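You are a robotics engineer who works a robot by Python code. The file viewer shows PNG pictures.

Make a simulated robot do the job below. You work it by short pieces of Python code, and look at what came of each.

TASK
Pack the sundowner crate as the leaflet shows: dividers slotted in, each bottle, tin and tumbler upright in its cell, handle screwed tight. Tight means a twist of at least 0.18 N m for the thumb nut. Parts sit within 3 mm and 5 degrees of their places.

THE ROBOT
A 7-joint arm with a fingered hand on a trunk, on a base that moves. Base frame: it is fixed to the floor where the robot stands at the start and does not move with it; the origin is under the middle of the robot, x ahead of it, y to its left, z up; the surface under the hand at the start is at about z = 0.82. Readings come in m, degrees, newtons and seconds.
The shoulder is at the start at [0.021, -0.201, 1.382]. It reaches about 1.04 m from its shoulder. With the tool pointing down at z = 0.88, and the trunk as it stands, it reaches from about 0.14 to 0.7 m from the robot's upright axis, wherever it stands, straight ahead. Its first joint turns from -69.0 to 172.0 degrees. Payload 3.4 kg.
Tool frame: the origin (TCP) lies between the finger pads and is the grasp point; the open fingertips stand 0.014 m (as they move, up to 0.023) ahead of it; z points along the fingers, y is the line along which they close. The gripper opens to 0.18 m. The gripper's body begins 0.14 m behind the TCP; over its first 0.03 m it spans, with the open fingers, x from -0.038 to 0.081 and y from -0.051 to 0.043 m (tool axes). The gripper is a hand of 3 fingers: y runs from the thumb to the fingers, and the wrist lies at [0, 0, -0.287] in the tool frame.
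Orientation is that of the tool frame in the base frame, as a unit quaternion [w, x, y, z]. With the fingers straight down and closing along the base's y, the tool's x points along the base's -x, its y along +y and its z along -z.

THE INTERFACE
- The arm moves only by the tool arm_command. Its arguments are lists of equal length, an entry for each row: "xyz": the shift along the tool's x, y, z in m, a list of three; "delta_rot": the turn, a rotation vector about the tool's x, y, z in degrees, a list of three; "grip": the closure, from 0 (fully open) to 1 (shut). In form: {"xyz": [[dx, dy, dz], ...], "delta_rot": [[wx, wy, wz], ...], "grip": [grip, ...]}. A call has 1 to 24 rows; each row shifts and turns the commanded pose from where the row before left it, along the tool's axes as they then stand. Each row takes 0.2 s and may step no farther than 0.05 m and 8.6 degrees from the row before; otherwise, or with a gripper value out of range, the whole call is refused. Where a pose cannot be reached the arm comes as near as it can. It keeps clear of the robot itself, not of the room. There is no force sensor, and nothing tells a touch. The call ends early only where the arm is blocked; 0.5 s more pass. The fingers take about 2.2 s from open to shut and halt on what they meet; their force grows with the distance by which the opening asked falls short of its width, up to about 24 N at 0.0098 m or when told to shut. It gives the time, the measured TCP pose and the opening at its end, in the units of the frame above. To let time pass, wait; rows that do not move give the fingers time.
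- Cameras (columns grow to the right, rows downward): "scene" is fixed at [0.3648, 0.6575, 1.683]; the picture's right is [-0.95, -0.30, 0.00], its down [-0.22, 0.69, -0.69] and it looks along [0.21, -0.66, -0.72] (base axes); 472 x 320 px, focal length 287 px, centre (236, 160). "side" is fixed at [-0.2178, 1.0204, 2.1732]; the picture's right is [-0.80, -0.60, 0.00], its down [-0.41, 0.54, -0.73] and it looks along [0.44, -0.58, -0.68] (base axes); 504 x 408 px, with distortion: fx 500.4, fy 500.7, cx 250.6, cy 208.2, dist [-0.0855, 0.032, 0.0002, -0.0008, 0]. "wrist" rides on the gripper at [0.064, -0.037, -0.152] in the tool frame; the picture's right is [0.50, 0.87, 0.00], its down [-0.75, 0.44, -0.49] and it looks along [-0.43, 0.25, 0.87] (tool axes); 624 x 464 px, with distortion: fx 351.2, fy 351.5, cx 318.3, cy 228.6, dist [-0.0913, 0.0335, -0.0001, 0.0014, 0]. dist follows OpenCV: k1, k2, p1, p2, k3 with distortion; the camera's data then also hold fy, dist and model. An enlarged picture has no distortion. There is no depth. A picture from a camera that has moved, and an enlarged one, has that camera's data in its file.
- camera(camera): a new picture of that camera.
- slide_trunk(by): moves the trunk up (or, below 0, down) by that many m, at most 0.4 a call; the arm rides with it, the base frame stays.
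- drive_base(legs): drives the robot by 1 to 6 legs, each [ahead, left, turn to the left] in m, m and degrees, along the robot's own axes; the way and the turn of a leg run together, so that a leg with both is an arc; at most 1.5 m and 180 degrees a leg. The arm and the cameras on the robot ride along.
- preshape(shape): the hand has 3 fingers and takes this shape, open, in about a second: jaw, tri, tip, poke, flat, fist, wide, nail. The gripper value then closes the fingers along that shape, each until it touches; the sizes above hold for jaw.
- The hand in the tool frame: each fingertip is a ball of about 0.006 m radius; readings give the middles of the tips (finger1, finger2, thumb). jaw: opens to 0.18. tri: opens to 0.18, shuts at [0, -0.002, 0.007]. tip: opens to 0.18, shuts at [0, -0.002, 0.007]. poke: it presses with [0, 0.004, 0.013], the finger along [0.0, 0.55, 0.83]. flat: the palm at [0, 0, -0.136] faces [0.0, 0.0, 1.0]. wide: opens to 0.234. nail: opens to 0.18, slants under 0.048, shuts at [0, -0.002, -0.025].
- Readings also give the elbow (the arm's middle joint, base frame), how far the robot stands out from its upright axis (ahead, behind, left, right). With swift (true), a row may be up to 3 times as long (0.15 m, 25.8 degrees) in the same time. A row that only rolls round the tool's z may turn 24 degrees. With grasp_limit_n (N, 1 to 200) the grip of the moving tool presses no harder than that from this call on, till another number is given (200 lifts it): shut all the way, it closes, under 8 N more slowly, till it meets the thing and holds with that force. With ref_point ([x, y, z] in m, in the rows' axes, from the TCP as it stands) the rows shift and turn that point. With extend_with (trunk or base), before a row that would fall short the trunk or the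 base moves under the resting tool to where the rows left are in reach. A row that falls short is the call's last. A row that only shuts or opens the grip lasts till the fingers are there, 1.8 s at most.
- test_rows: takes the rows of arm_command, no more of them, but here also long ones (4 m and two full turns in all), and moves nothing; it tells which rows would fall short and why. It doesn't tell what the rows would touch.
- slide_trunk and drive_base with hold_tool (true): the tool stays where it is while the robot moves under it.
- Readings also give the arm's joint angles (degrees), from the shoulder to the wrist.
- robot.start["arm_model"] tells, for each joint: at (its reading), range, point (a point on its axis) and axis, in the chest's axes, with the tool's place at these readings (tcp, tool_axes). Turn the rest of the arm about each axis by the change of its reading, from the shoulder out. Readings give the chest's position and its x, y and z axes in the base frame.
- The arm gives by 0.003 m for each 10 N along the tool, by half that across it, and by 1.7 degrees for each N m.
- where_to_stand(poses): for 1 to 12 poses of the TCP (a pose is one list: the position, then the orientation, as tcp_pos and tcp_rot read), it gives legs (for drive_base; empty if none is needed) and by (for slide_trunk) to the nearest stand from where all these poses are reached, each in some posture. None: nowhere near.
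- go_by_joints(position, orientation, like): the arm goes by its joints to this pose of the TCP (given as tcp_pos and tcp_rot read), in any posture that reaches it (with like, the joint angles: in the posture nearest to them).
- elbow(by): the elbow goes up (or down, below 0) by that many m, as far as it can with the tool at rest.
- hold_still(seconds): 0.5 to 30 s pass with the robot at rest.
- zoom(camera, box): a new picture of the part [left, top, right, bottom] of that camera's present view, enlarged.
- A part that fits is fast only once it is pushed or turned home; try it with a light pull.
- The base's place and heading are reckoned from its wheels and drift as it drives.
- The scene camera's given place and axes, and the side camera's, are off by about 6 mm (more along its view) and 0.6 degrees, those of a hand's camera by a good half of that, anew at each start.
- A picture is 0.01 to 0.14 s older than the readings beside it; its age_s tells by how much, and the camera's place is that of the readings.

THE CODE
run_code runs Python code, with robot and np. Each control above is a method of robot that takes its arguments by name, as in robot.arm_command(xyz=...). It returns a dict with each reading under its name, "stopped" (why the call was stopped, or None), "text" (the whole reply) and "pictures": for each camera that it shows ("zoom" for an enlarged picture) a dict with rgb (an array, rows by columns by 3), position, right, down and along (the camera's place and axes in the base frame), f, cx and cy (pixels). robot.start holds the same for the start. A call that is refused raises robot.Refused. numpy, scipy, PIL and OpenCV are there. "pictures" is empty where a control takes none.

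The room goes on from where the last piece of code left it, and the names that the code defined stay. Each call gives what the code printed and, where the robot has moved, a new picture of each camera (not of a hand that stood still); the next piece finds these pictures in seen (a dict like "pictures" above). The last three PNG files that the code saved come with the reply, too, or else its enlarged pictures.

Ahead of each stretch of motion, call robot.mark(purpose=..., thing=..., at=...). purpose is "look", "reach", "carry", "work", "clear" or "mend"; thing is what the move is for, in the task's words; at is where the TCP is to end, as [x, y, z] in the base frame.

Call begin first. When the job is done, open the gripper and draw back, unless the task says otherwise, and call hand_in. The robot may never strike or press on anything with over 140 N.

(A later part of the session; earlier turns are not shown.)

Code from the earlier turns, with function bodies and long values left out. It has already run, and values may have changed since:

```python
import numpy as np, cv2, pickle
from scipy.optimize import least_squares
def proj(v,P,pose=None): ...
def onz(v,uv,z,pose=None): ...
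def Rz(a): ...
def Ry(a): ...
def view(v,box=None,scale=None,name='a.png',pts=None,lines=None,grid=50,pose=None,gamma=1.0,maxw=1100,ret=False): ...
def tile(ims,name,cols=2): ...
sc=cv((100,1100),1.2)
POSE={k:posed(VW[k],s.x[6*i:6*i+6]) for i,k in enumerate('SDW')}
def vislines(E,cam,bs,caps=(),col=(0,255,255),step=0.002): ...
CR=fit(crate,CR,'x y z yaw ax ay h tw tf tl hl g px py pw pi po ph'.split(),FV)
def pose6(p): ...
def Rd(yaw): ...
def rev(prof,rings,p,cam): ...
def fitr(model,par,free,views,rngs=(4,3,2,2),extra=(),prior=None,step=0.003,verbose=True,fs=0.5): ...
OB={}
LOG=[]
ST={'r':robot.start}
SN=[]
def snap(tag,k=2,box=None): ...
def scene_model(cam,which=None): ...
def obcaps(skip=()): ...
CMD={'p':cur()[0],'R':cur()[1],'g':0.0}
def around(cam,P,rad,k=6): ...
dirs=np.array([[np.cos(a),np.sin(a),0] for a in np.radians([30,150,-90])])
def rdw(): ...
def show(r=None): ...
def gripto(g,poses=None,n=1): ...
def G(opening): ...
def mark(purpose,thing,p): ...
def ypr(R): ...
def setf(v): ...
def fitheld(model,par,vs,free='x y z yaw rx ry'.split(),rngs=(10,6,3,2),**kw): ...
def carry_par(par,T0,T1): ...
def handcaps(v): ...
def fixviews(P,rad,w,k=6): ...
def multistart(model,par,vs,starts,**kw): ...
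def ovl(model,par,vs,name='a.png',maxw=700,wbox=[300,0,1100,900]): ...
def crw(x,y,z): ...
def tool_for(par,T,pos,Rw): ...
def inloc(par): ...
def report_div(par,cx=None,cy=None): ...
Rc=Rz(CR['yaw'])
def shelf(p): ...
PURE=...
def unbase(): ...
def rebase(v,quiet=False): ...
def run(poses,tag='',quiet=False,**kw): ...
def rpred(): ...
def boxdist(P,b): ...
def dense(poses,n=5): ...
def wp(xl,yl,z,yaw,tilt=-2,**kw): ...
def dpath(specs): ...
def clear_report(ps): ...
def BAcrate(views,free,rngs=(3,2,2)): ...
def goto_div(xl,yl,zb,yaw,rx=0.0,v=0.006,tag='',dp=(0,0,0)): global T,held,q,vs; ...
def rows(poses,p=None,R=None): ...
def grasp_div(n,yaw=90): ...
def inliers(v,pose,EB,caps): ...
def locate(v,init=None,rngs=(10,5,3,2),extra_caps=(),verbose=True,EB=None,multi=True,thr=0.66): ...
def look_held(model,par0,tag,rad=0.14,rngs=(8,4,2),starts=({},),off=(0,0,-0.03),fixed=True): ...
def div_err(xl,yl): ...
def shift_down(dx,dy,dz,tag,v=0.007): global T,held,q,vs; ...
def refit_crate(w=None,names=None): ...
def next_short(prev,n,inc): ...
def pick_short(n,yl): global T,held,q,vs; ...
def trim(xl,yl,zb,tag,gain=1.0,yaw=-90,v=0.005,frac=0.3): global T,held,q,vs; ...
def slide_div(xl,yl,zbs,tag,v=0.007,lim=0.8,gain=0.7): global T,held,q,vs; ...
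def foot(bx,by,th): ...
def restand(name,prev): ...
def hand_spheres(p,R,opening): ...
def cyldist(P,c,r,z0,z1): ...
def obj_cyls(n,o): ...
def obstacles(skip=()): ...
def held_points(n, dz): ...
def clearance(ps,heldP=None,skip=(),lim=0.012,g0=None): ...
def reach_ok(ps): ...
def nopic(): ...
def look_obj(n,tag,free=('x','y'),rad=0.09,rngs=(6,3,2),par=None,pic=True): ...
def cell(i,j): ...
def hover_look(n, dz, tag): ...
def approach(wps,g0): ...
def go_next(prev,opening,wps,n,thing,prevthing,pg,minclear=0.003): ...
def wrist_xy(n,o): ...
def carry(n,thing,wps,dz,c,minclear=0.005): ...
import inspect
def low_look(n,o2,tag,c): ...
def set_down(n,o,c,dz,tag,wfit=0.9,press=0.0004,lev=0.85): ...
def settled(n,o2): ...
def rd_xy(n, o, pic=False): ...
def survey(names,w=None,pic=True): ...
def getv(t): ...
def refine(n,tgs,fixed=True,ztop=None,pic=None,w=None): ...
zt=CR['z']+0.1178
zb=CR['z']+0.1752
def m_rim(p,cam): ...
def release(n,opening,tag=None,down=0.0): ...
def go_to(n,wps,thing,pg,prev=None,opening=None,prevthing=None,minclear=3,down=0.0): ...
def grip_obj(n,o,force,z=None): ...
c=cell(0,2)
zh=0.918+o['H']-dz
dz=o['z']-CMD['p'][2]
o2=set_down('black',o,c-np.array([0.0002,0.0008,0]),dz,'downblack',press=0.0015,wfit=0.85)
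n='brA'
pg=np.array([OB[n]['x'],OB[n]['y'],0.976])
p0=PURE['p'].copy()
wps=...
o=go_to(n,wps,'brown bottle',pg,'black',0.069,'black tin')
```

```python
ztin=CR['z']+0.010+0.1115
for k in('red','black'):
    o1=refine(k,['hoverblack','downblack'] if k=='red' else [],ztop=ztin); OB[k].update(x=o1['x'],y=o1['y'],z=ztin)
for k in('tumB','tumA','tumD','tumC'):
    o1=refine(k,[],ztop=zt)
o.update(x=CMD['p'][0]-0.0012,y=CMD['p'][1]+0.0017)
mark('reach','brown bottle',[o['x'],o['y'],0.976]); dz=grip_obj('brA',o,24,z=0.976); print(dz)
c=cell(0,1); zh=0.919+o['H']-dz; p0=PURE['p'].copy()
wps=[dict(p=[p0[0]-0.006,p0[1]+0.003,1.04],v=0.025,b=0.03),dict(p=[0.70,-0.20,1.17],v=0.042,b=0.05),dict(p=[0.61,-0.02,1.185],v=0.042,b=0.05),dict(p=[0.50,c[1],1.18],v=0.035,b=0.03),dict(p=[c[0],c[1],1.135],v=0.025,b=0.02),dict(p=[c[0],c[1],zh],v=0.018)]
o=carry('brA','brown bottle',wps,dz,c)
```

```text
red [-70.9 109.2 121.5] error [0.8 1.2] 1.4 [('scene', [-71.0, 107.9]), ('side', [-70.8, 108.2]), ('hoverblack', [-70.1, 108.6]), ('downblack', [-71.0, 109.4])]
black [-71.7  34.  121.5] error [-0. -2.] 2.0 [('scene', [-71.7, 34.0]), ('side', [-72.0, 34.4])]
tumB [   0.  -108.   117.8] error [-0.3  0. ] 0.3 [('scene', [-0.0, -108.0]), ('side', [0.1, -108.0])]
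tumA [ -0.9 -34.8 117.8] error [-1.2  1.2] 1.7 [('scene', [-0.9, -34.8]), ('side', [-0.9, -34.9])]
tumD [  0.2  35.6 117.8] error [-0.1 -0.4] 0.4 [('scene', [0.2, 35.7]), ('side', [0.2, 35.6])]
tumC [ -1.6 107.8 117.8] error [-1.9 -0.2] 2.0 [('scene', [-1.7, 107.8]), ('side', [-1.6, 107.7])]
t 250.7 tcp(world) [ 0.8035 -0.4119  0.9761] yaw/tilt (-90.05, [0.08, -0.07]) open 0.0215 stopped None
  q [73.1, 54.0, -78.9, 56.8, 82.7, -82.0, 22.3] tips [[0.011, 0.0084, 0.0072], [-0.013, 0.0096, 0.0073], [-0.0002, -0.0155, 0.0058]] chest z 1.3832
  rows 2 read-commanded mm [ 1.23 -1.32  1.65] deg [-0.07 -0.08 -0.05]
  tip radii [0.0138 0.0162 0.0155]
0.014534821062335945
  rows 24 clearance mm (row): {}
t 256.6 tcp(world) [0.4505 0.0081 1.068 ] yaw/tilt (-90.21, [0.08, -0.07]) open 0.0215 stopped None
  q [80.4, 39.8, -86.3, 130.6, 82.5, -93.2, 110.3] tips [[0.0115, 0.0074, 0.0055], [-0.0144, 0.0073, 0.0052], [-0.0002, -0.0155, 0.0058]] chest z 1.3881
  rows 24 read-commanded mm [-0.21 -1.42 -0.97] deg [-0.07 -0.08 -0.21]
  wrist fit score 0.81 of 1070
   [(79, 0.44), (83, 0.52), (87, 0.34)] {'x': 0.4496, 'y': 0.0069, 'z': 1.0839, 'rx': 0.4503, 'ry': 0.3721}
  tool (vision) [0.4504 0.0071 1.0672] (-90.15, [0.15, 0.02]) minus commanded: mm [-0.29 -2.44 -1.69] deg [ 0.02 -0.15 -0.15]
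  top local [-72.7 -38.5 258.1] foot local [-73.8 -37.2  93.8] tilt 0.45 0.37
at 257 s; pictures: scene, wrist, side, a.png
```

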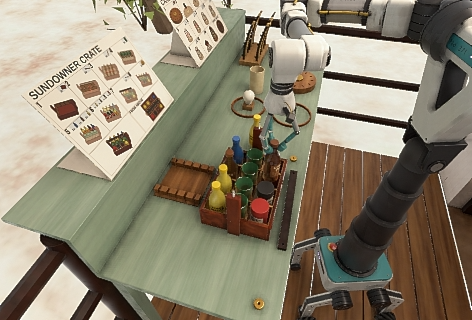

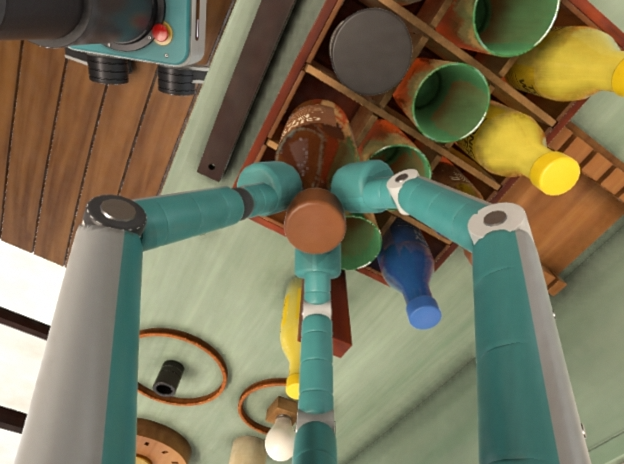

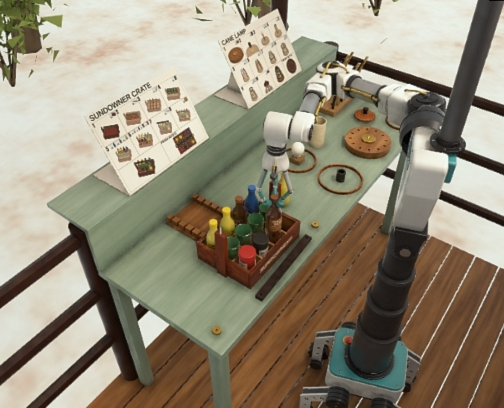

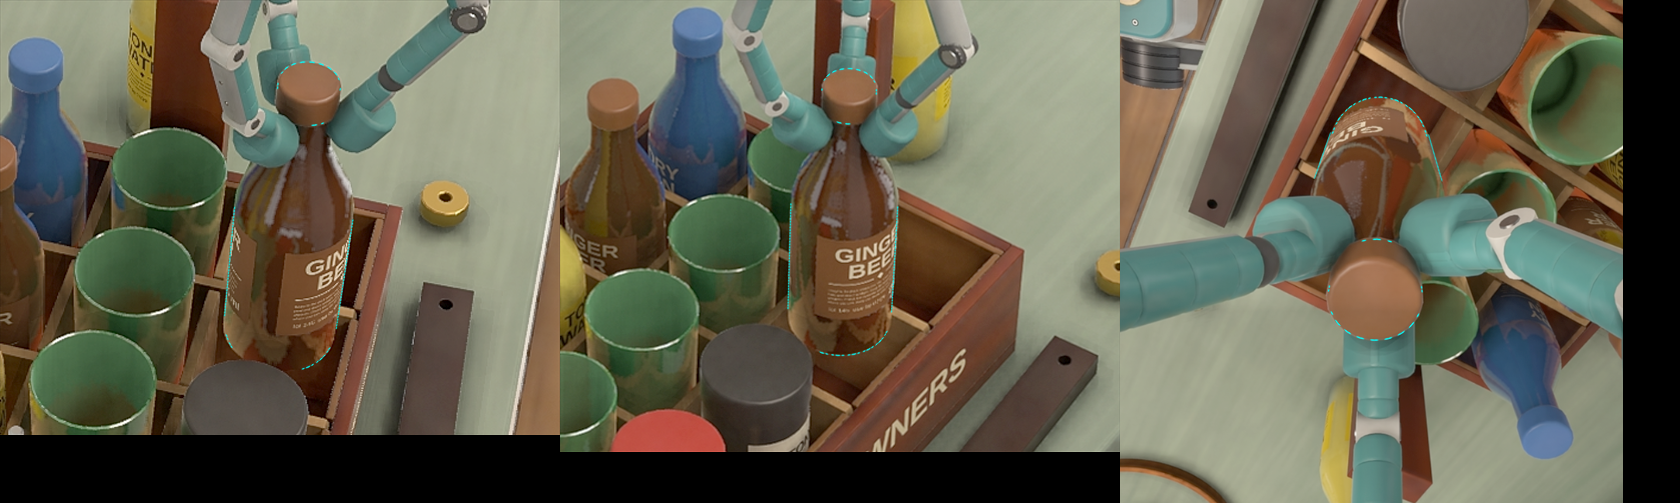

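```python
dz=o['z']-CMD['p'][2]; print(dz)
o2=set_down('brA',o,c-np.array([0.0002,0.0002,0]),dz,'downbrA',press=0.0003,wfit=0.9)
```

```text
0.016677951655658108
  tips [[0.0115, 0.0074, 0.0055], [-0.0144, 0.0075, 0.006], [-0.0002, -0.0156, 0.0056]]
  wrist fit score 0.75 of 813
   [(47, 0.28), (38, 0.57), (77, 0.24)] {'x': 0.4514, 'y': 0.0082, 'z': 1.0021, 'rx': 0.0452, 'ry': -0.2674}
  tool (vision) [0.4532 0.0086 0.9854] (-90.1, [0.54, -0.31]) minus commanded: mm [ 1.68 -2.99  0.52] deg [ 0.07 -0.23 -0.1 ]
  top local [-70.9 -37.2 176.3] foot local [-70.1 -37.1  11.9] tilt 0.05 -0.27 tool local [-69.1 -36.8 159.6] cell [-71.9 -36.2   0. ]
at 259 s; pictures: scene, wrist, side, a.png
```

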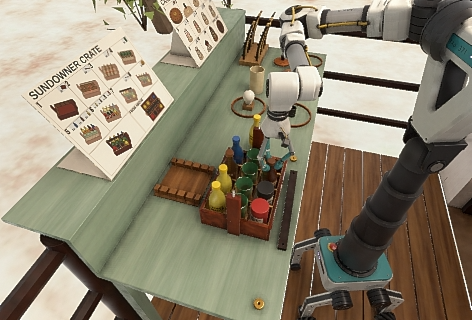

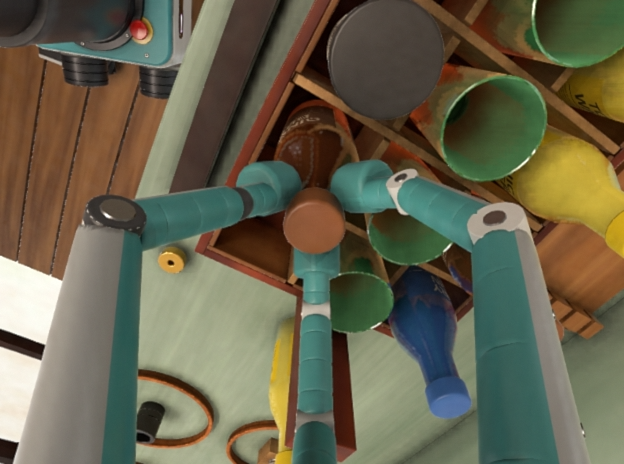

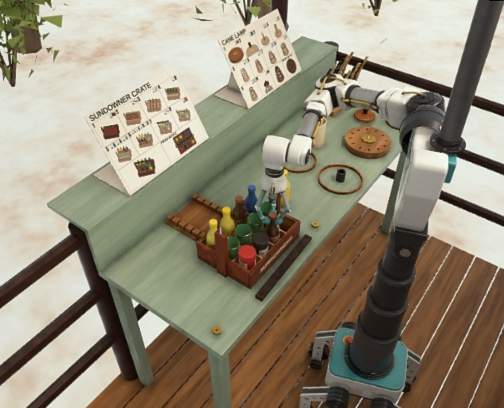

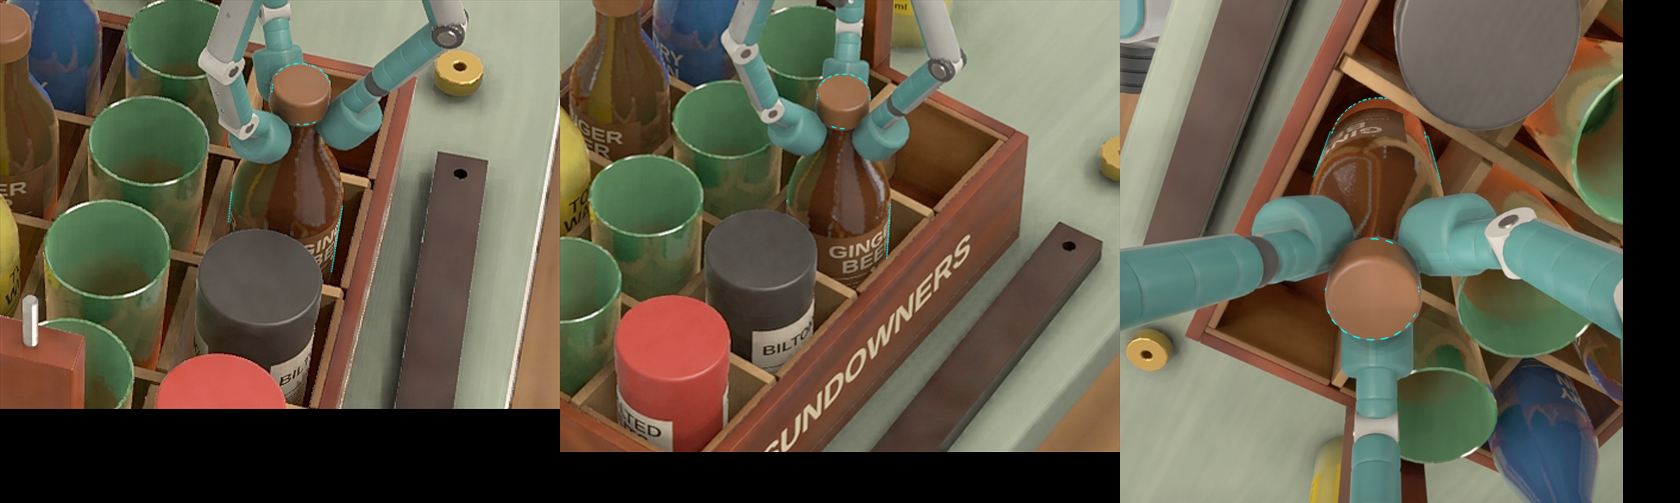

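```python
def trim(n,o2,c,tag,ztop,gain=0.9,lift=0.0015):
    R,t=pose6(dict(yaw=0,**o2)); f=0.8*(t+R@[0,0,-o2['H']])+0.2*t; d=np.array([c[0]-f[0],c[1]-f[1],0])*gain; dzz=min(0,ztop-t[2])-0.0003
    p0=CMD['p'].copy(); Rg=CMD['R'].copy()
    ps=[(p0+d*0.6+[0,0,lift],Rg,1.0),(p0+d+[0,0,lift*0.5],Rg,1.0),(p0+d+[0,0,dzz],Rg,1.0)]
    run(ps,tag,quiet=True); return low_look(n,{**o2,'x':o2['x']+d[0],'y':o2['y']+d[1],'z':ztop},tag,c)
o2=trim('brA',o2,c,'trimbrA',zb)
```

```text
wrist fit score 0.79 of 870
   [(46, 0.39), (36, 0.67), (77, 0.29)] {'x': 0.4494, 'y': 0.0094, 'z': 1.0024, 'rx': -0.3486, 'ry': -0.9569}
  tool (vision) [0.4515 0.0095 0.9856] (-90.08, [0.61, -0.3]) minus commanded: mm [ 1.24 -3.    2.11] deg [ 0.09 -0.3  -0.08]
  top local [-72.9 -36.  176.7] foot local [-70.2 -37.   12.3] tilt -0.35 -0.96 tool local [-70.8 -35.9 159.8] cell [-71.7 -36.    0. ]
at 259 s; pictures: scene, wrist, side, a.png
```

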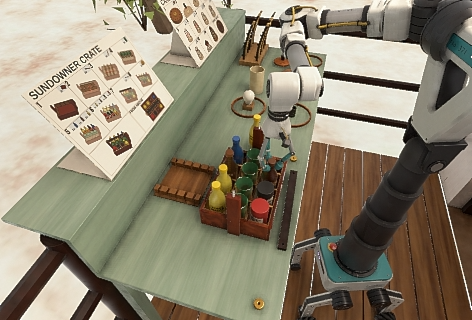

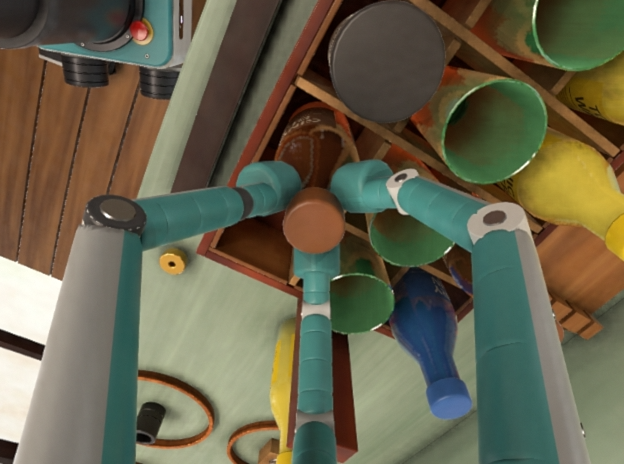

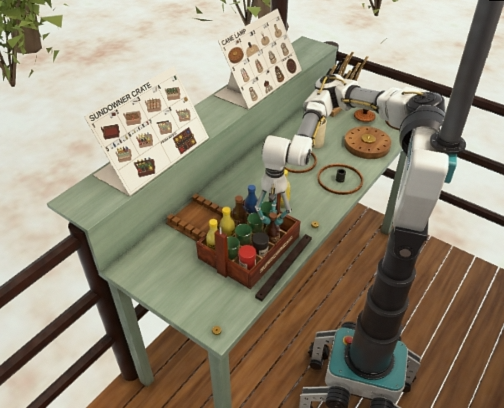

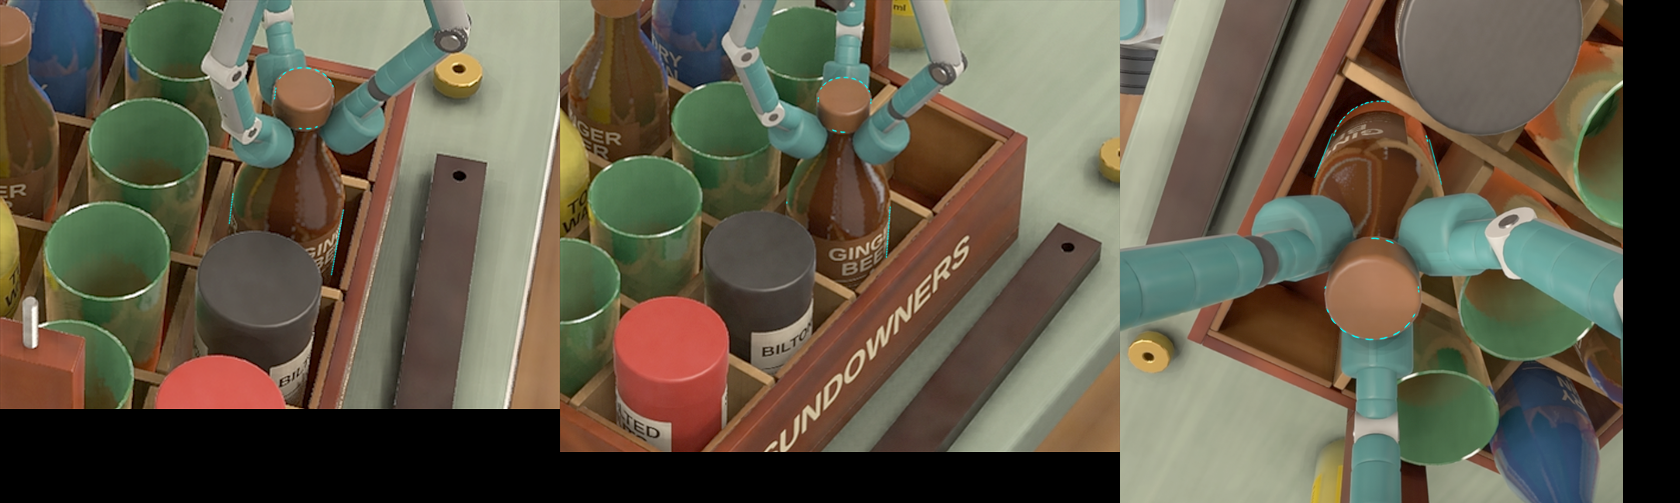

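```python
P=crw(-0.0703,-0.037,0.1752); OB['brA']={**o2,'x':P[0],'y':P[1],'z':P[2],'rx':0.0,'ry':0.0,'held':False}
n='yelB'; pg=np.array([OB[n]['x'],OB[n]['y'],0.976]); p0=PURE['p'].copy()
wps=[dict(p=p0+[0.002,0,0.03],v=0.014,b=0.005),dict(p=[p0[0]+0.01,p0[1]-0.015,1.085],v=0.035,b=0.03),dict(p=[0.535,-0.16,1.095],R=Rd(-90),b=0.04),dict(p=[pg[0],pg[1],1.04],b=0.025,v=0.035),dict(p=pg,v=0.018)]
o=go_to(n,wps,'yellow bottle',pg,'brA',0.054,'brown bottle')
```

```text
rows 15 clearance mm (row): {'hand-brA': (8.8, 0)}
t 264.3 tcp(world) [ 0.5575 -0.2181  0.9763] yaw/tilt (-90.13, [0.08, -0.07]) open 0.0547 stopped None
  q [66.6, 68.7, -84.4, 123.6, 73.4, -81.4, 75.7] tips [[0.0275, 0.017, 0.007], [-0.0299, 0.0164, 0.0066], [0.001, -0.0339, 0.008]] chest z 1.3895
  rows 15 read-commanded mm [ 0.07 -1.62  0.38] deg [-0.07 -0.08 -0.13]
   [(63, 0.27), (71, 0.24)] {'x': 0.5572, 'y': -0.2164}
  moved since first seen mm [-0.3  0.1]
  part minus tool mm (wrist) [-1.3  1.3] (fixed cameras) [-0.3  1.7]
at 264 s; pictures: scene, wrist, side, b.png
```

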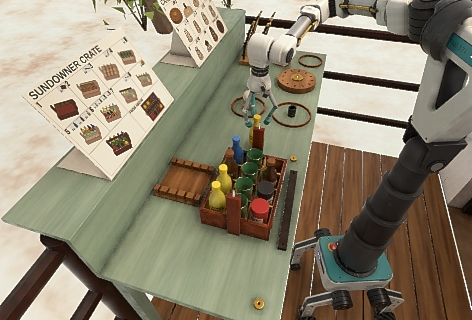

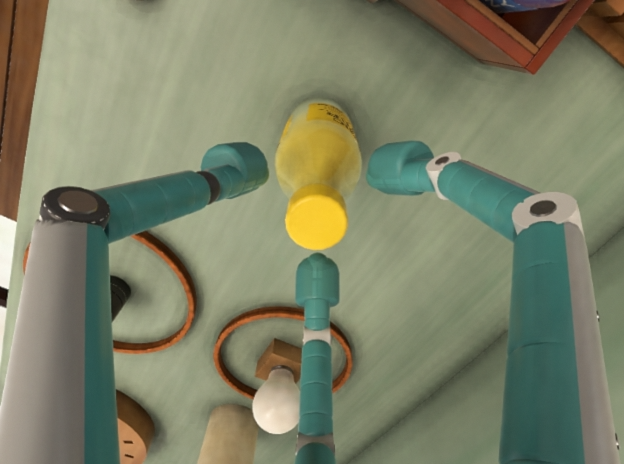

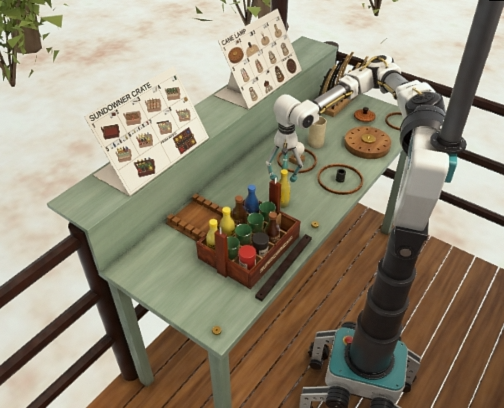

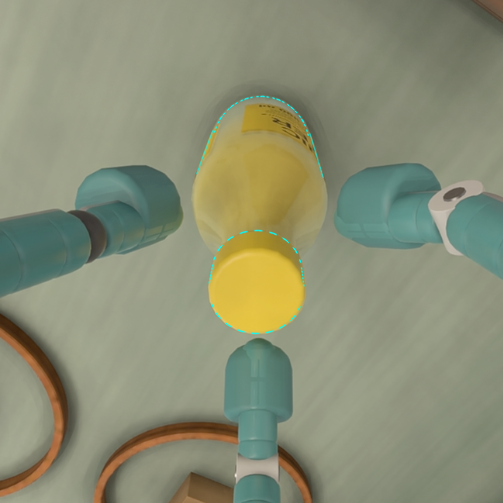

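```python
assert np.hypot(o['x']-CMD['p'][0],o['y']-CMD['p'][1])<0.004
o1=refine('brA',[],ztop=zb); OB['brA'].update(x=o1['x'],y=o1['y'])
mark('reach','yellow bottle',[o['x'],o['y'],0.976]); dz=grip_obj('yelB',o,24); print(dz)
c=cell(0,0); zh=0.919+o['H']-dz; p0=PURE['p'].copy()
wps=[dict(p=[p0[0],p0[1],1.04],v=0.025,b=0.03),dict(p=[0.49,-0.18,zh+0.02],v=0.035,b=0.02),dict(p=[0.457,-0.135,zh+0.025],v=0.03,b=0.02),dict(p=[c[0]+0.001,c[1]-0.005,zh+0.02],v=0.025,b=0.012),dict(p=[c[0],c[1],zh],v=0.012)]
o=carry('yelB','yellow bottle',wps,dz,c)
```

```text
brA [-70.5 -38.1 175.2] error [ 1.2 -2.1] 2.5 [('scene', [-70.5, -38.4]), ('side', [-70.3, -38.2])]
t 266.5 tcp(world) [ 0.5566 -0.2164  0.9751] yaw/tilt (-90.13, [0.24, -0.08]) open 0.0215 stopped None
  q [66.6, 68.7, -84.4, 123.9, 73.2, -81.4, 76.0] tips [[0.0135, 0.0081, 0.0073], [-0.0126, 0.0084, 0.0075], [0.0, -0.0139, 0.006]] chest z 1.3895
  rows 2 read-commanded mm [ 0.5  -1.17 -0.82] deg [-0.07 -0.24 -0.13]
  tip radii [0.0157 0.0151 0.0139]
0.01498408428436171
  rows 13 clearance mm (row): {}
t 270.4 tcp(world) [ 0.4506 -0.063   1.0692] yaw/tilt (-90.13, [0.24, -0.08]) open 0.0 stopped None
  q [76.1, 50.7, -80.5, 137.6, 82.7, -95.9, 105.7] tips [[0.0021, -0.0125, 0.0039], [0.0154, 0.0031, 0.0018], [-0.0002, 0.0042, 0.0039]] chest z 1.3828
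  rows 13 read-commanded mm [-0.75 -0.46  0.69] deg [-0.07 -0.24 -0.13]
Traceback (most recent call last):
  File "code134", line 6, in <module>
    o=carry('yelB','yellow bottle',wps,dz,c)
  File "code88", line 9, in carry
    assert r['opening']>ST['heldopen']-0.008,'lost?'
           ^^^^^^^^^^^^^^^^^^^^^^^^^^^^^^^^^
AssertionError: lost?
at 271 s; pictures: scene, wrist, side, 1696_zoom.png, 1697_zoom.png
```

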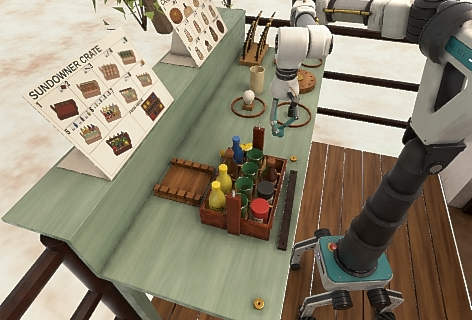

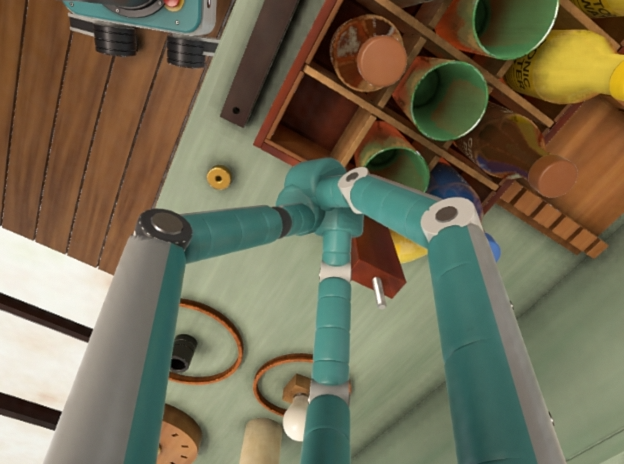

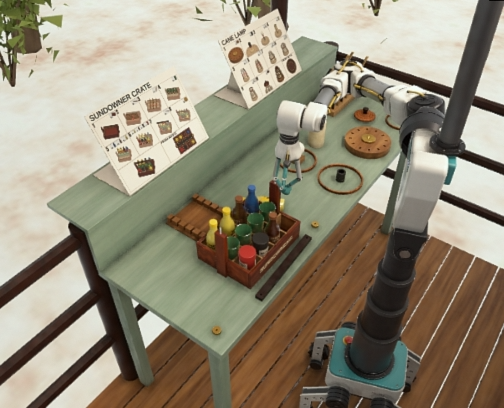

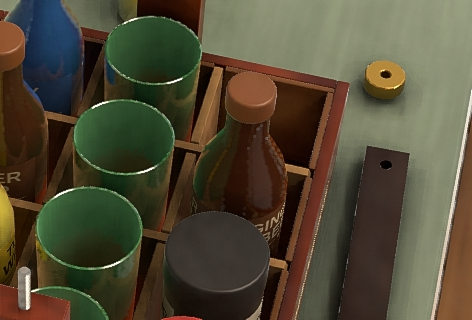

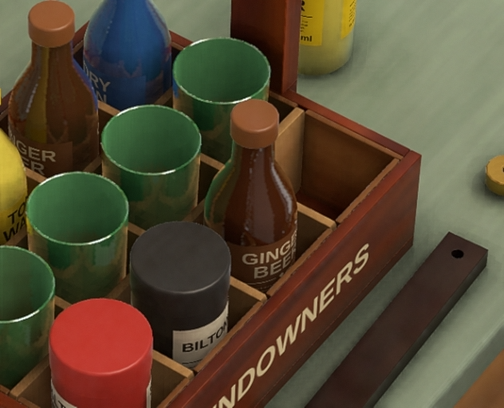

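```python
P=np.array([0.58,-0.17,0.87]); ims=[]
for cam,key in(('scene','S'),('side','D')):
    v=around(cam,P,0.17,6); v['pose']=POSE[key]; ims.append(view(v,ret=True,gamma=0.8,grid=0,maxw=800))
w=snap('lost',2); ims.append(view(w,[500,250,1150,800],ret=True,gamma=0.8,grid=0,maxw=800))
tile(ims,'a.png',2)
print(LOG[-1][1])
```

```text
{'stopped': None, 'time': 270.4, 'tcp_pos': [0.4527, -0.0621, 1.0652], 'tcp_rot': [0.002, 0.705, 0.71, 0.001], 'opening': 0.0, 'shape': 'jaw', 'fingertips': [[0.0021, -0.0125, 0.0039], [0.0154, 0.0031, 0.0018], [-0.0002, 0.0042, 0.0039]], 'joint angles': [76.1, 50.7, -80.5, 137.6, 82.7, -95.9, 105.7], 'elbow': [0.4521, -0.4234, 1.3258], "joints allow a turn about the tool's z of": [70.0, -270.0], 'trunk travel left (down, up)': [-0.488, 0.055], 'robot x, y, heading': [0.0181, -0.0774, 20.4], 'stands out': [0.455, 0.281, 0.258, 0.557], 'chest position': [0.0263, -0.0773, 1.3828], 'chest axes': [[0.9379, 0.3469, -0.0041], [-0.3468, 0.9379, 0.0042], [0.0053, -0.0025, 1.0]], 'cmd': (array([ 0.4513, -0.0626,  1.0685]), array([[-0.    ,  0.9999, -0.0001],
       [ 1.    , -0.    , -0.0001],
       [ 0.0001,  0.0001, -1.    ]]), 1.0), 'pure': (array([ 0.4513, -0.0625,  1.0686]), array([[-0.    ,  0.9999, -0.0001],
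       [ 1.    , -0.    , -0.0001],
       [ 0.0001,  0.0001, -1.    ]]))}
at 282 s; pictures: a.png
```

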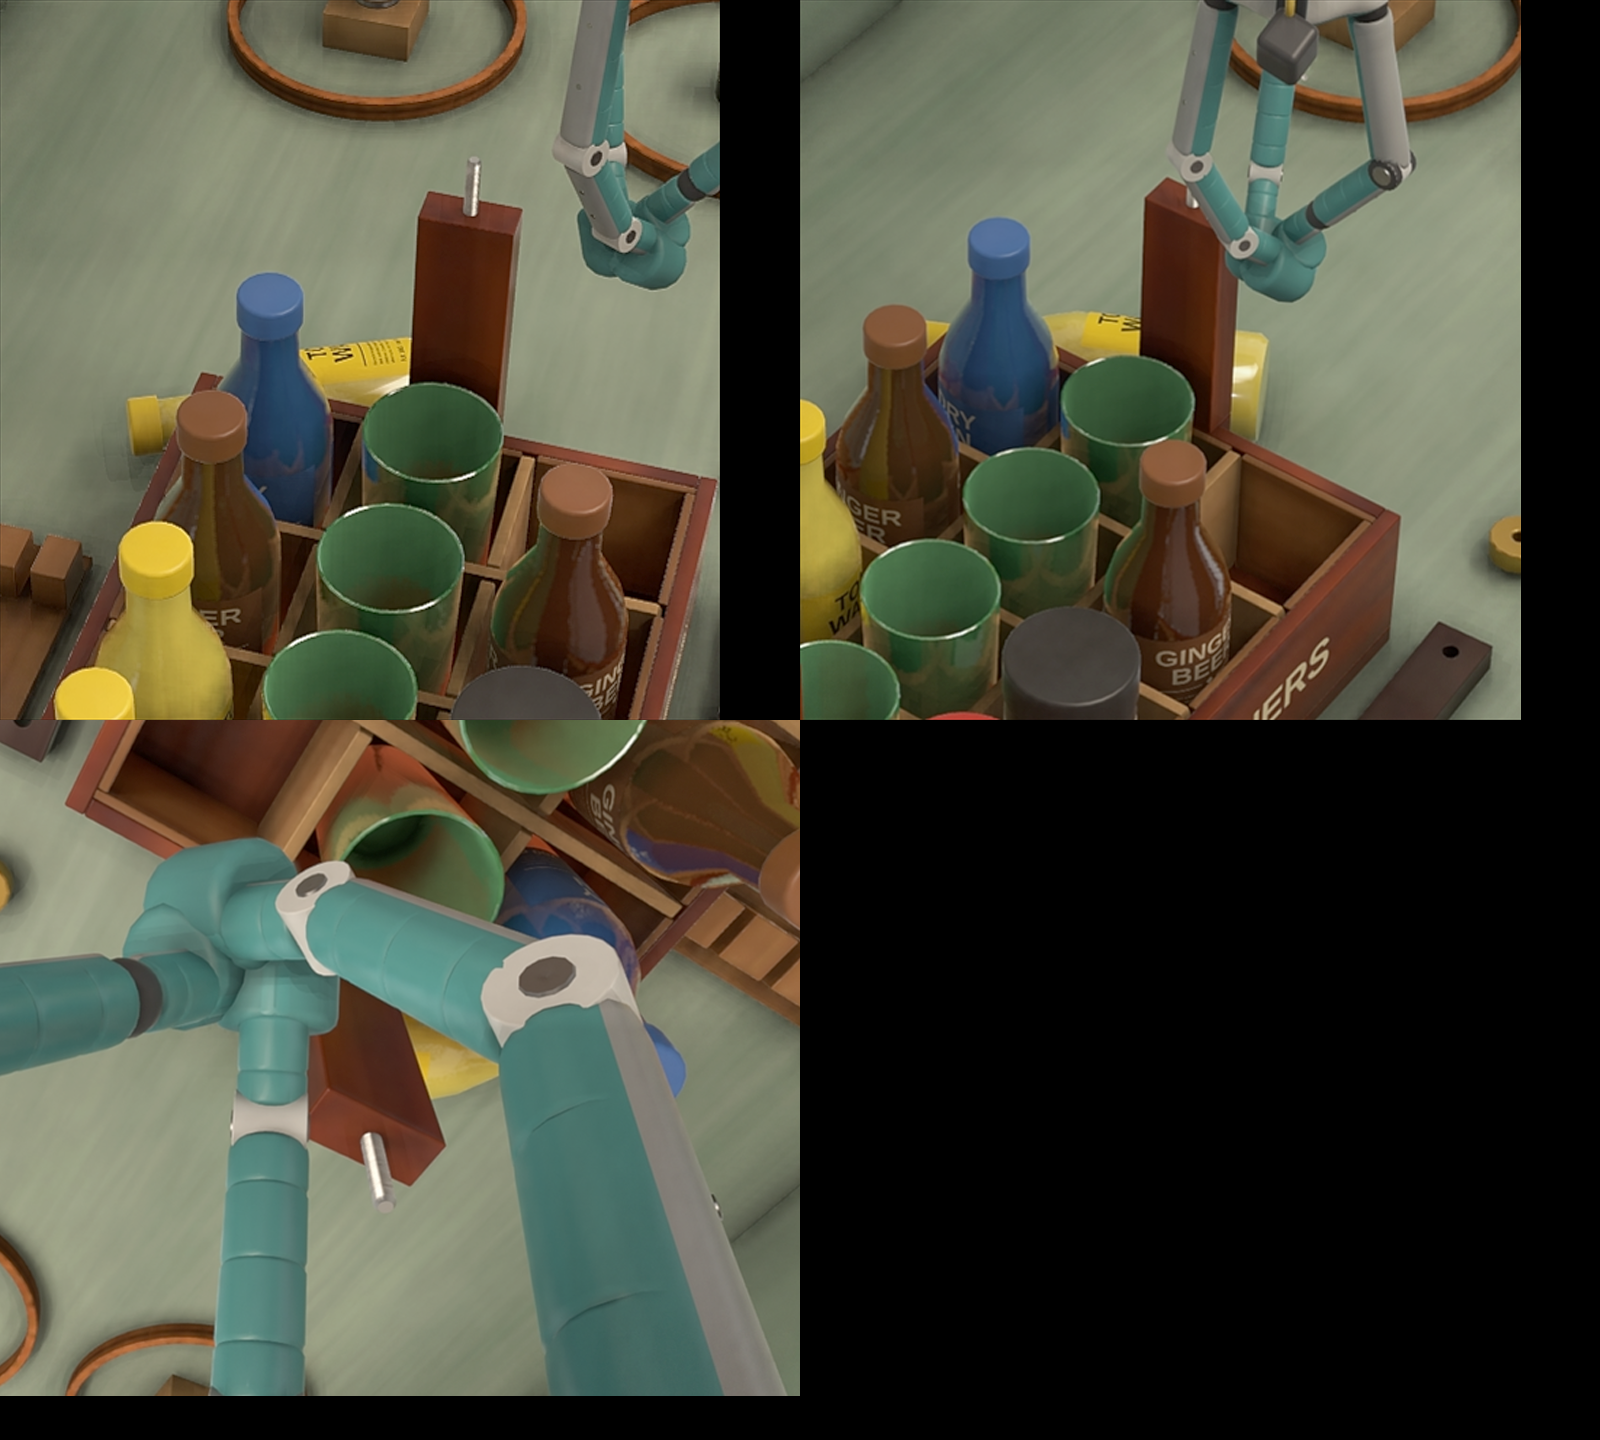

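```python
print(dirs)
a=around('side',P,0.17,6); b=around('side',P,0.17,6)
print(np.abs(a['rgb'].astype(float)-v['rgb']).mean(),np.abs(a['rgb'].astype(float)-b['rgb']).mean())
tile([view(x,ret=True,gamma=0.8,grid=0,maxw=700) for x in (v,b)],'a.png',2)
```

```text
[[ 0.866  0.5    0.   ]
 [-0.866  0.5    0.   ]
 [ 0.    -1.     0.   ]]
0.48727826468847263 0.4837016192167421
at 288 s; pictures: a.png
```

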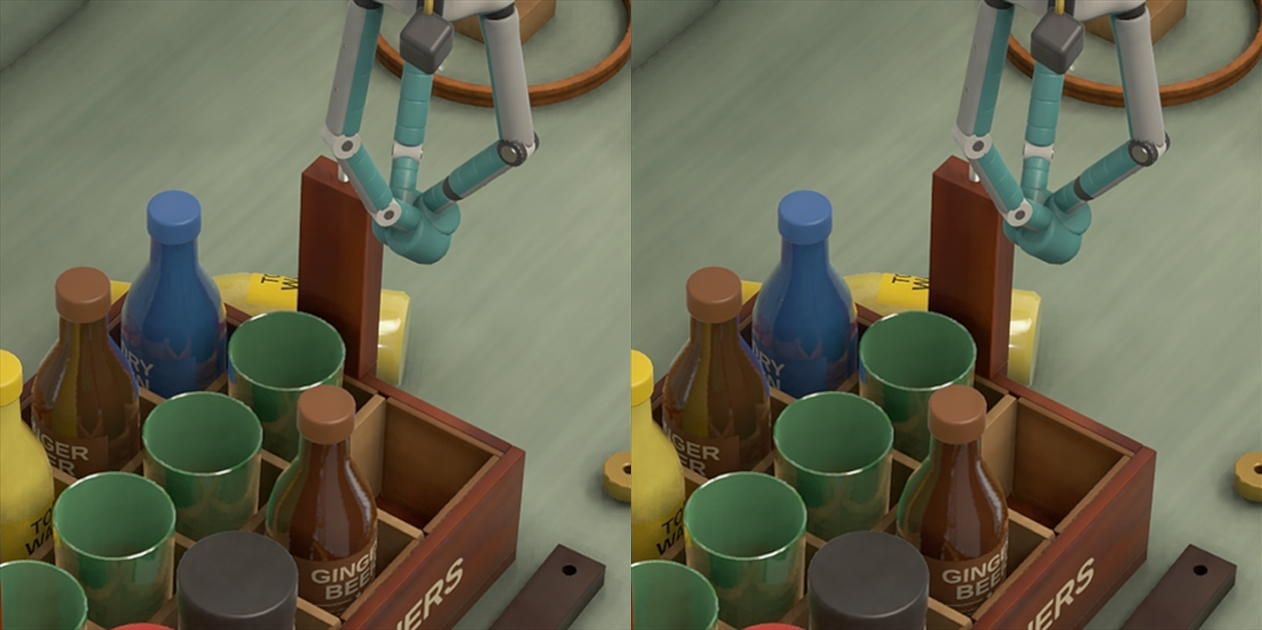

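```python
w=SN[-1]; w['pose']=rpred(); setf(w)
OB['yelB']['held']=True
vv=refit_crate(w,None)
vS=around('scene',P,0.17,6); vS['pose']=POSE['S']; vD=around('side',P,0.17,6); vD['pose']=POSE['D']
for v in(vS,vD): v['caps']=handcaps(w)+obcaps(); print(v['rgb'].shape)
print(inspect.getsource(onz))
sc=vS['rgb'].shape[0]/720
print(onz(vS,np.array([[131*sc,426*sc]]),0.853,vS['pose']))
sc=vD['rgb'].shape[0]/720
print(onz(vD,np.array([[(1262-800)*sc,385*sc]]),0.853,vD['pose']))
nopic()
```

```text
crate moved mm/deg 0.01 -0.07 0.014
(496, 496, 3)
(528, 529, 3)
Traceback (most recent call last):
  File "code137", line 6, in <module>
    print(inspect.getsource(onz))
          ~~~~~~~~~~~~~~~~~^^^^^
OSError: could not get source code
at 300 s; pictures: 1742_zoom.png, 1743_zoom.png, 1744_zoom.png
```

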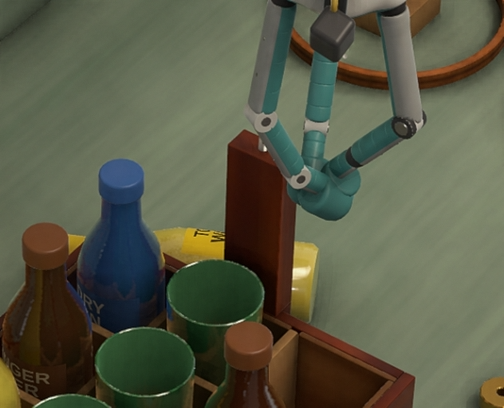

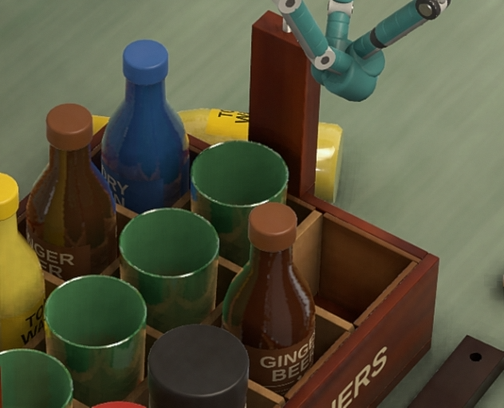

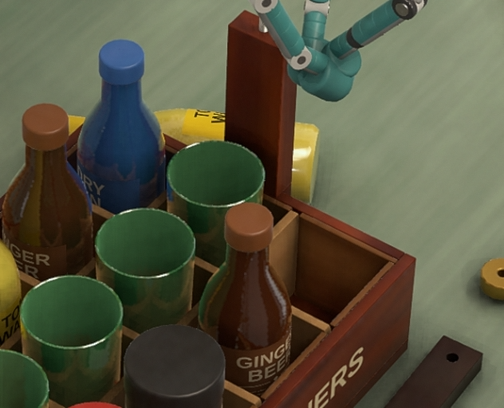

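```python
def hit(v,uv,z):
    f=lambda x:(proj(v,np.array([[x[0],x[1],z]]),v['pose'])[0]-uv)
    return least_squares(f,[0.55,-0.1]).x
A=hit(vS,np.array([131,426])*496/720,0.853); Bq=hit(vD,np.array([1262-800,385])*528/720,0.853); print(A,Bq,np.linalg.norm(A-Bq))
def bpose(p):
    # bottle frame: origin at the cap's top, z along the bottle's axis towards the cap
    return Rz(p['yaw'])@Ry(p['ry']),np.array([p['x'],p['y'],p['z']])
def m_any(p,cam):
    R,t=bpose(p); c=(cam-t)@R
    q=dict(x=0,y=0,z=0)
    near='near' if c[2]>-p['H'] else 'all'
    rings=[(p['r']-0.0005,-0.0005,'far'),(p['r'],-p['hc'],'near' if c[2]>0 else 'far')]+([(p['rb']-0.001,-p['H']+0.001,'near')] if c[2]>-p['H'] else [(p['rb']-0.001,-p['H']+0.001,'far')])
    if c[2]<0: rings[0]=(p['r']-0.0005,-0.0005,'near')
    E=rev([((p['rb'],-p['H']+0.008),(p['rb'],-0.08)),((p['r'],-p['hc']+0.001),(p['r'],-0.002))],rings,q,c)
    return E@R.T+t
LB=dict(r=0.0135,rb=0.027,H=0.1647,hc=0.0142,x=A[0],y=A[1],z=0.8528,yaw=float(np.degrees(np.arctan2(*(A-Bq)[::-1]))),ry=90.0)
B=scene_model(None)[1]
LB=fitr(m_any,LB,['x','y','yaw'],[(v,v['pose'],v['caps']) for v in(vS,vD)],rngs=(12,8,4,2),extra=B,prior={'x':0.02,'y':0.02,'yaw':10})
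R,t=bpose(LB); L=lambda p:(Rc.T@(p-crw(0,0,0))*1000).round(1); print('cap local',L(t),'foot local',L(t-R[:,2]*0.1647))
tile([view(v,ret=True,gamma=0.8,grid=0,pose=v['pose'],lines=vislines(m_any(LB,v['pose'][1]),v['pose'][1],[],[],step=0.001),maxw=900) for v in(vS,vD)],'a.png',2)
```

```text
[ 0.6782 -0.1118] [ 0.533  -0.1882] 0.16416015997232772
   [(54, 0.3), (27, 0.47)] {'x': 0.6788, 'y': -0.111, 'yaw': 26.6158}
cap local [ 155.3 -158.6   27. ] foot local [   7.3 -231.    27. ]
at 300 s; pictures: a.png
```

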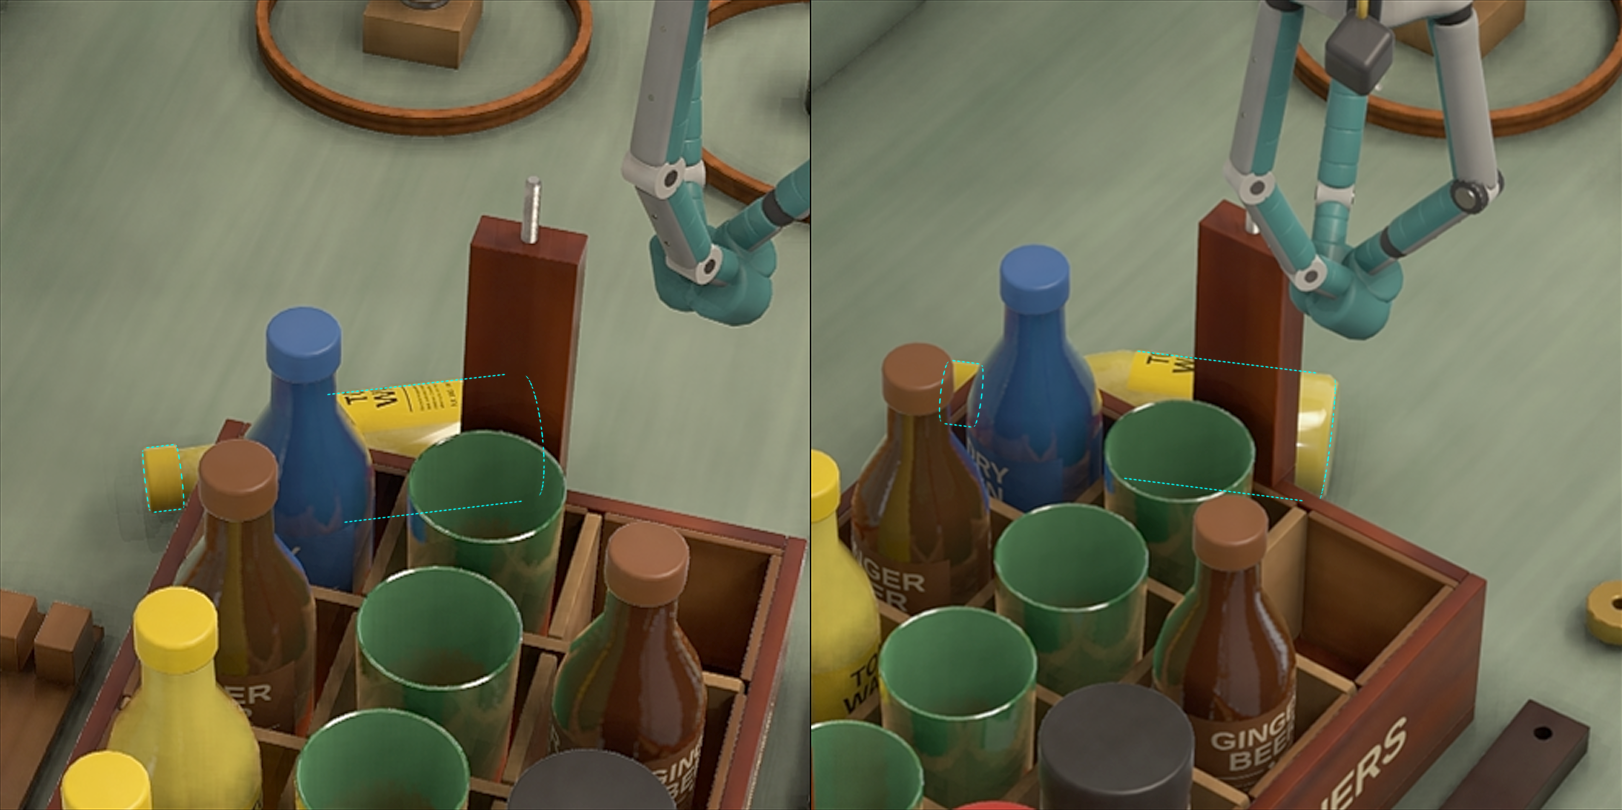

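```python
print([(j['at'],j['range']) for j in robot.start['arm_model']['joints']] if 'joints' in robot.start['arm_model'] else robot.start['arm_model'])
_obst=obstacles
PROF=np.array([[0,0.0137],[0.036,0.0137],[0.05,0.02],[0.06,0.025],[0.07,0.0272],[0.165,0.0272]])
def botdist(P,R,t):
    q=(P-t)@R; s=-q[:,2]; rr=np.hypot(q[:,0],q[:,1])-np.interp(s,PROF[:,0],PROF[:,1]); a=np.maximum(-s,s-0.165)
    return np.where((a>0)&(rr>0),np.hypot(a,rr),np.maximum(a,rr))
LIE={'on':True}
def obstacles(skip=()):
    O=_obst(skip); O['table']=lambda P:np.where(P[:,0]>0.32,P[:,2]-0.8258,np.hypot(P[:,0]-0.32,np.maximum(P[:,2]-0.8258,0)))
    if LIE['on']: O['lying']=lambda P:botdist(P,*bpose(LB))
    return O
def sidegrasp(LB,s,al,ph,yoff=0.0125,deep=0.0):
    R,t=bpose(LB); u=R[:,2]; Z=np.array([0,0,1.]); n=np.cross(u,Z); a,f=np.radians([al,ph])
    z=-Z*np.cos(f)-n*np.sin(f); y=n*np.cos(f)-Z*np.sin(f); z2=z*np.cos(a)-u*np.sin(a); x2=np.cross(y,z2)
    return t-u*s+yoff*y+(deep-0.007)*z2,np.c_[x2,y,z2]
O=obstacles()
for s,al,ph in[(0.108,13,12),(0.112,13,10),(0.112,15,8),(0.112,15,10)]:
    p,R=sidegrasp(LB,s,al,ph); C,Rr=hand_spheres(p,R,0.090); print(s,al,ph,p,{k:round((f(C)-Rr).min()*1000,1) for k,f in O.items() if (f(C)-Rr).min()<0.02})
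nopic()
```

```text
{'at': [61.81, 94.03, -50.64, 114.07, 95.99, -99.47, -68.87], 'range': [[-66.0, 170.0], [-23.0, 147.0], [-147.0, 147.0], [2.0, 144.0], [-164.0, 164.0], [-115.0, 115.0], [-172.0, 172.0]], 'point': [[0.0182, -0.1172, 0.0014], [0.0182, -0.1921, 0.0018], [0.011, -0.3072, 0.0064], [0.0257, -0.5776, 0.0233], [0.1412, -0.5668, 0.0456], [0.3872, -0.5421, 0.0859], [0.3874, -0.5429, 0.0309]], 'axis': [[0.0, -1.0, 0.0064], [-0.4713, -0.0056, -0.882], [-0.0621, -0.9973, 0.0395], [-0.1936, 0.0509, 0.9798], [0.9193, 0.3582, 0.1631], [0.361, -0.9325, 0.0133], [0.0034, -0.0129, -0.9999]], 'slides': [False, False, False, False, False, False, False], 'tcp': [0.3882, -0.5459, -0.2013], 'tool_axes': [[-1.0, -0.0006, -0.0034], [-0.0006, 0.9999, -0.0129], [0.0034, -0.0129, -0.9999]]}
0.108 13 12 [ 0.5897 -0.1709  0.8569] {'crate': np.float64(6.0), 'blue': np.float64(18.5), 'table': np.float64(3.2), 'lying': np.float64(5.1)}
0.112 13 10 [ 0.5861 -0.1725  0.8573] {'crate': np.float64(5.8), 'post-1': np.float64(18.6), 'blue': np.float64(18.6), 'table': np.float64(4.4), 'lying': np.float64(5.1)}
0.112 15 8 [ 0.5862 -0.1723  0.8578] {'crate': np.float64(3.2), 'post-1': np.float64(19.0), 'blue': np.float64(14.1), 'table': np.float64(4.2), 'lying': np.float64(5.1)}
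0.112 15 10 [ 0.5863 -0.1724  0.8573] {'crate': np.float64(5.0), 'post-1': np.float64(19.6), 'blue': np.float64(16.4), 'table': np.float64(2.9), 'lying': np.float64(5.1)}
at 300 s; pictures: none, as the robot has not moved
```

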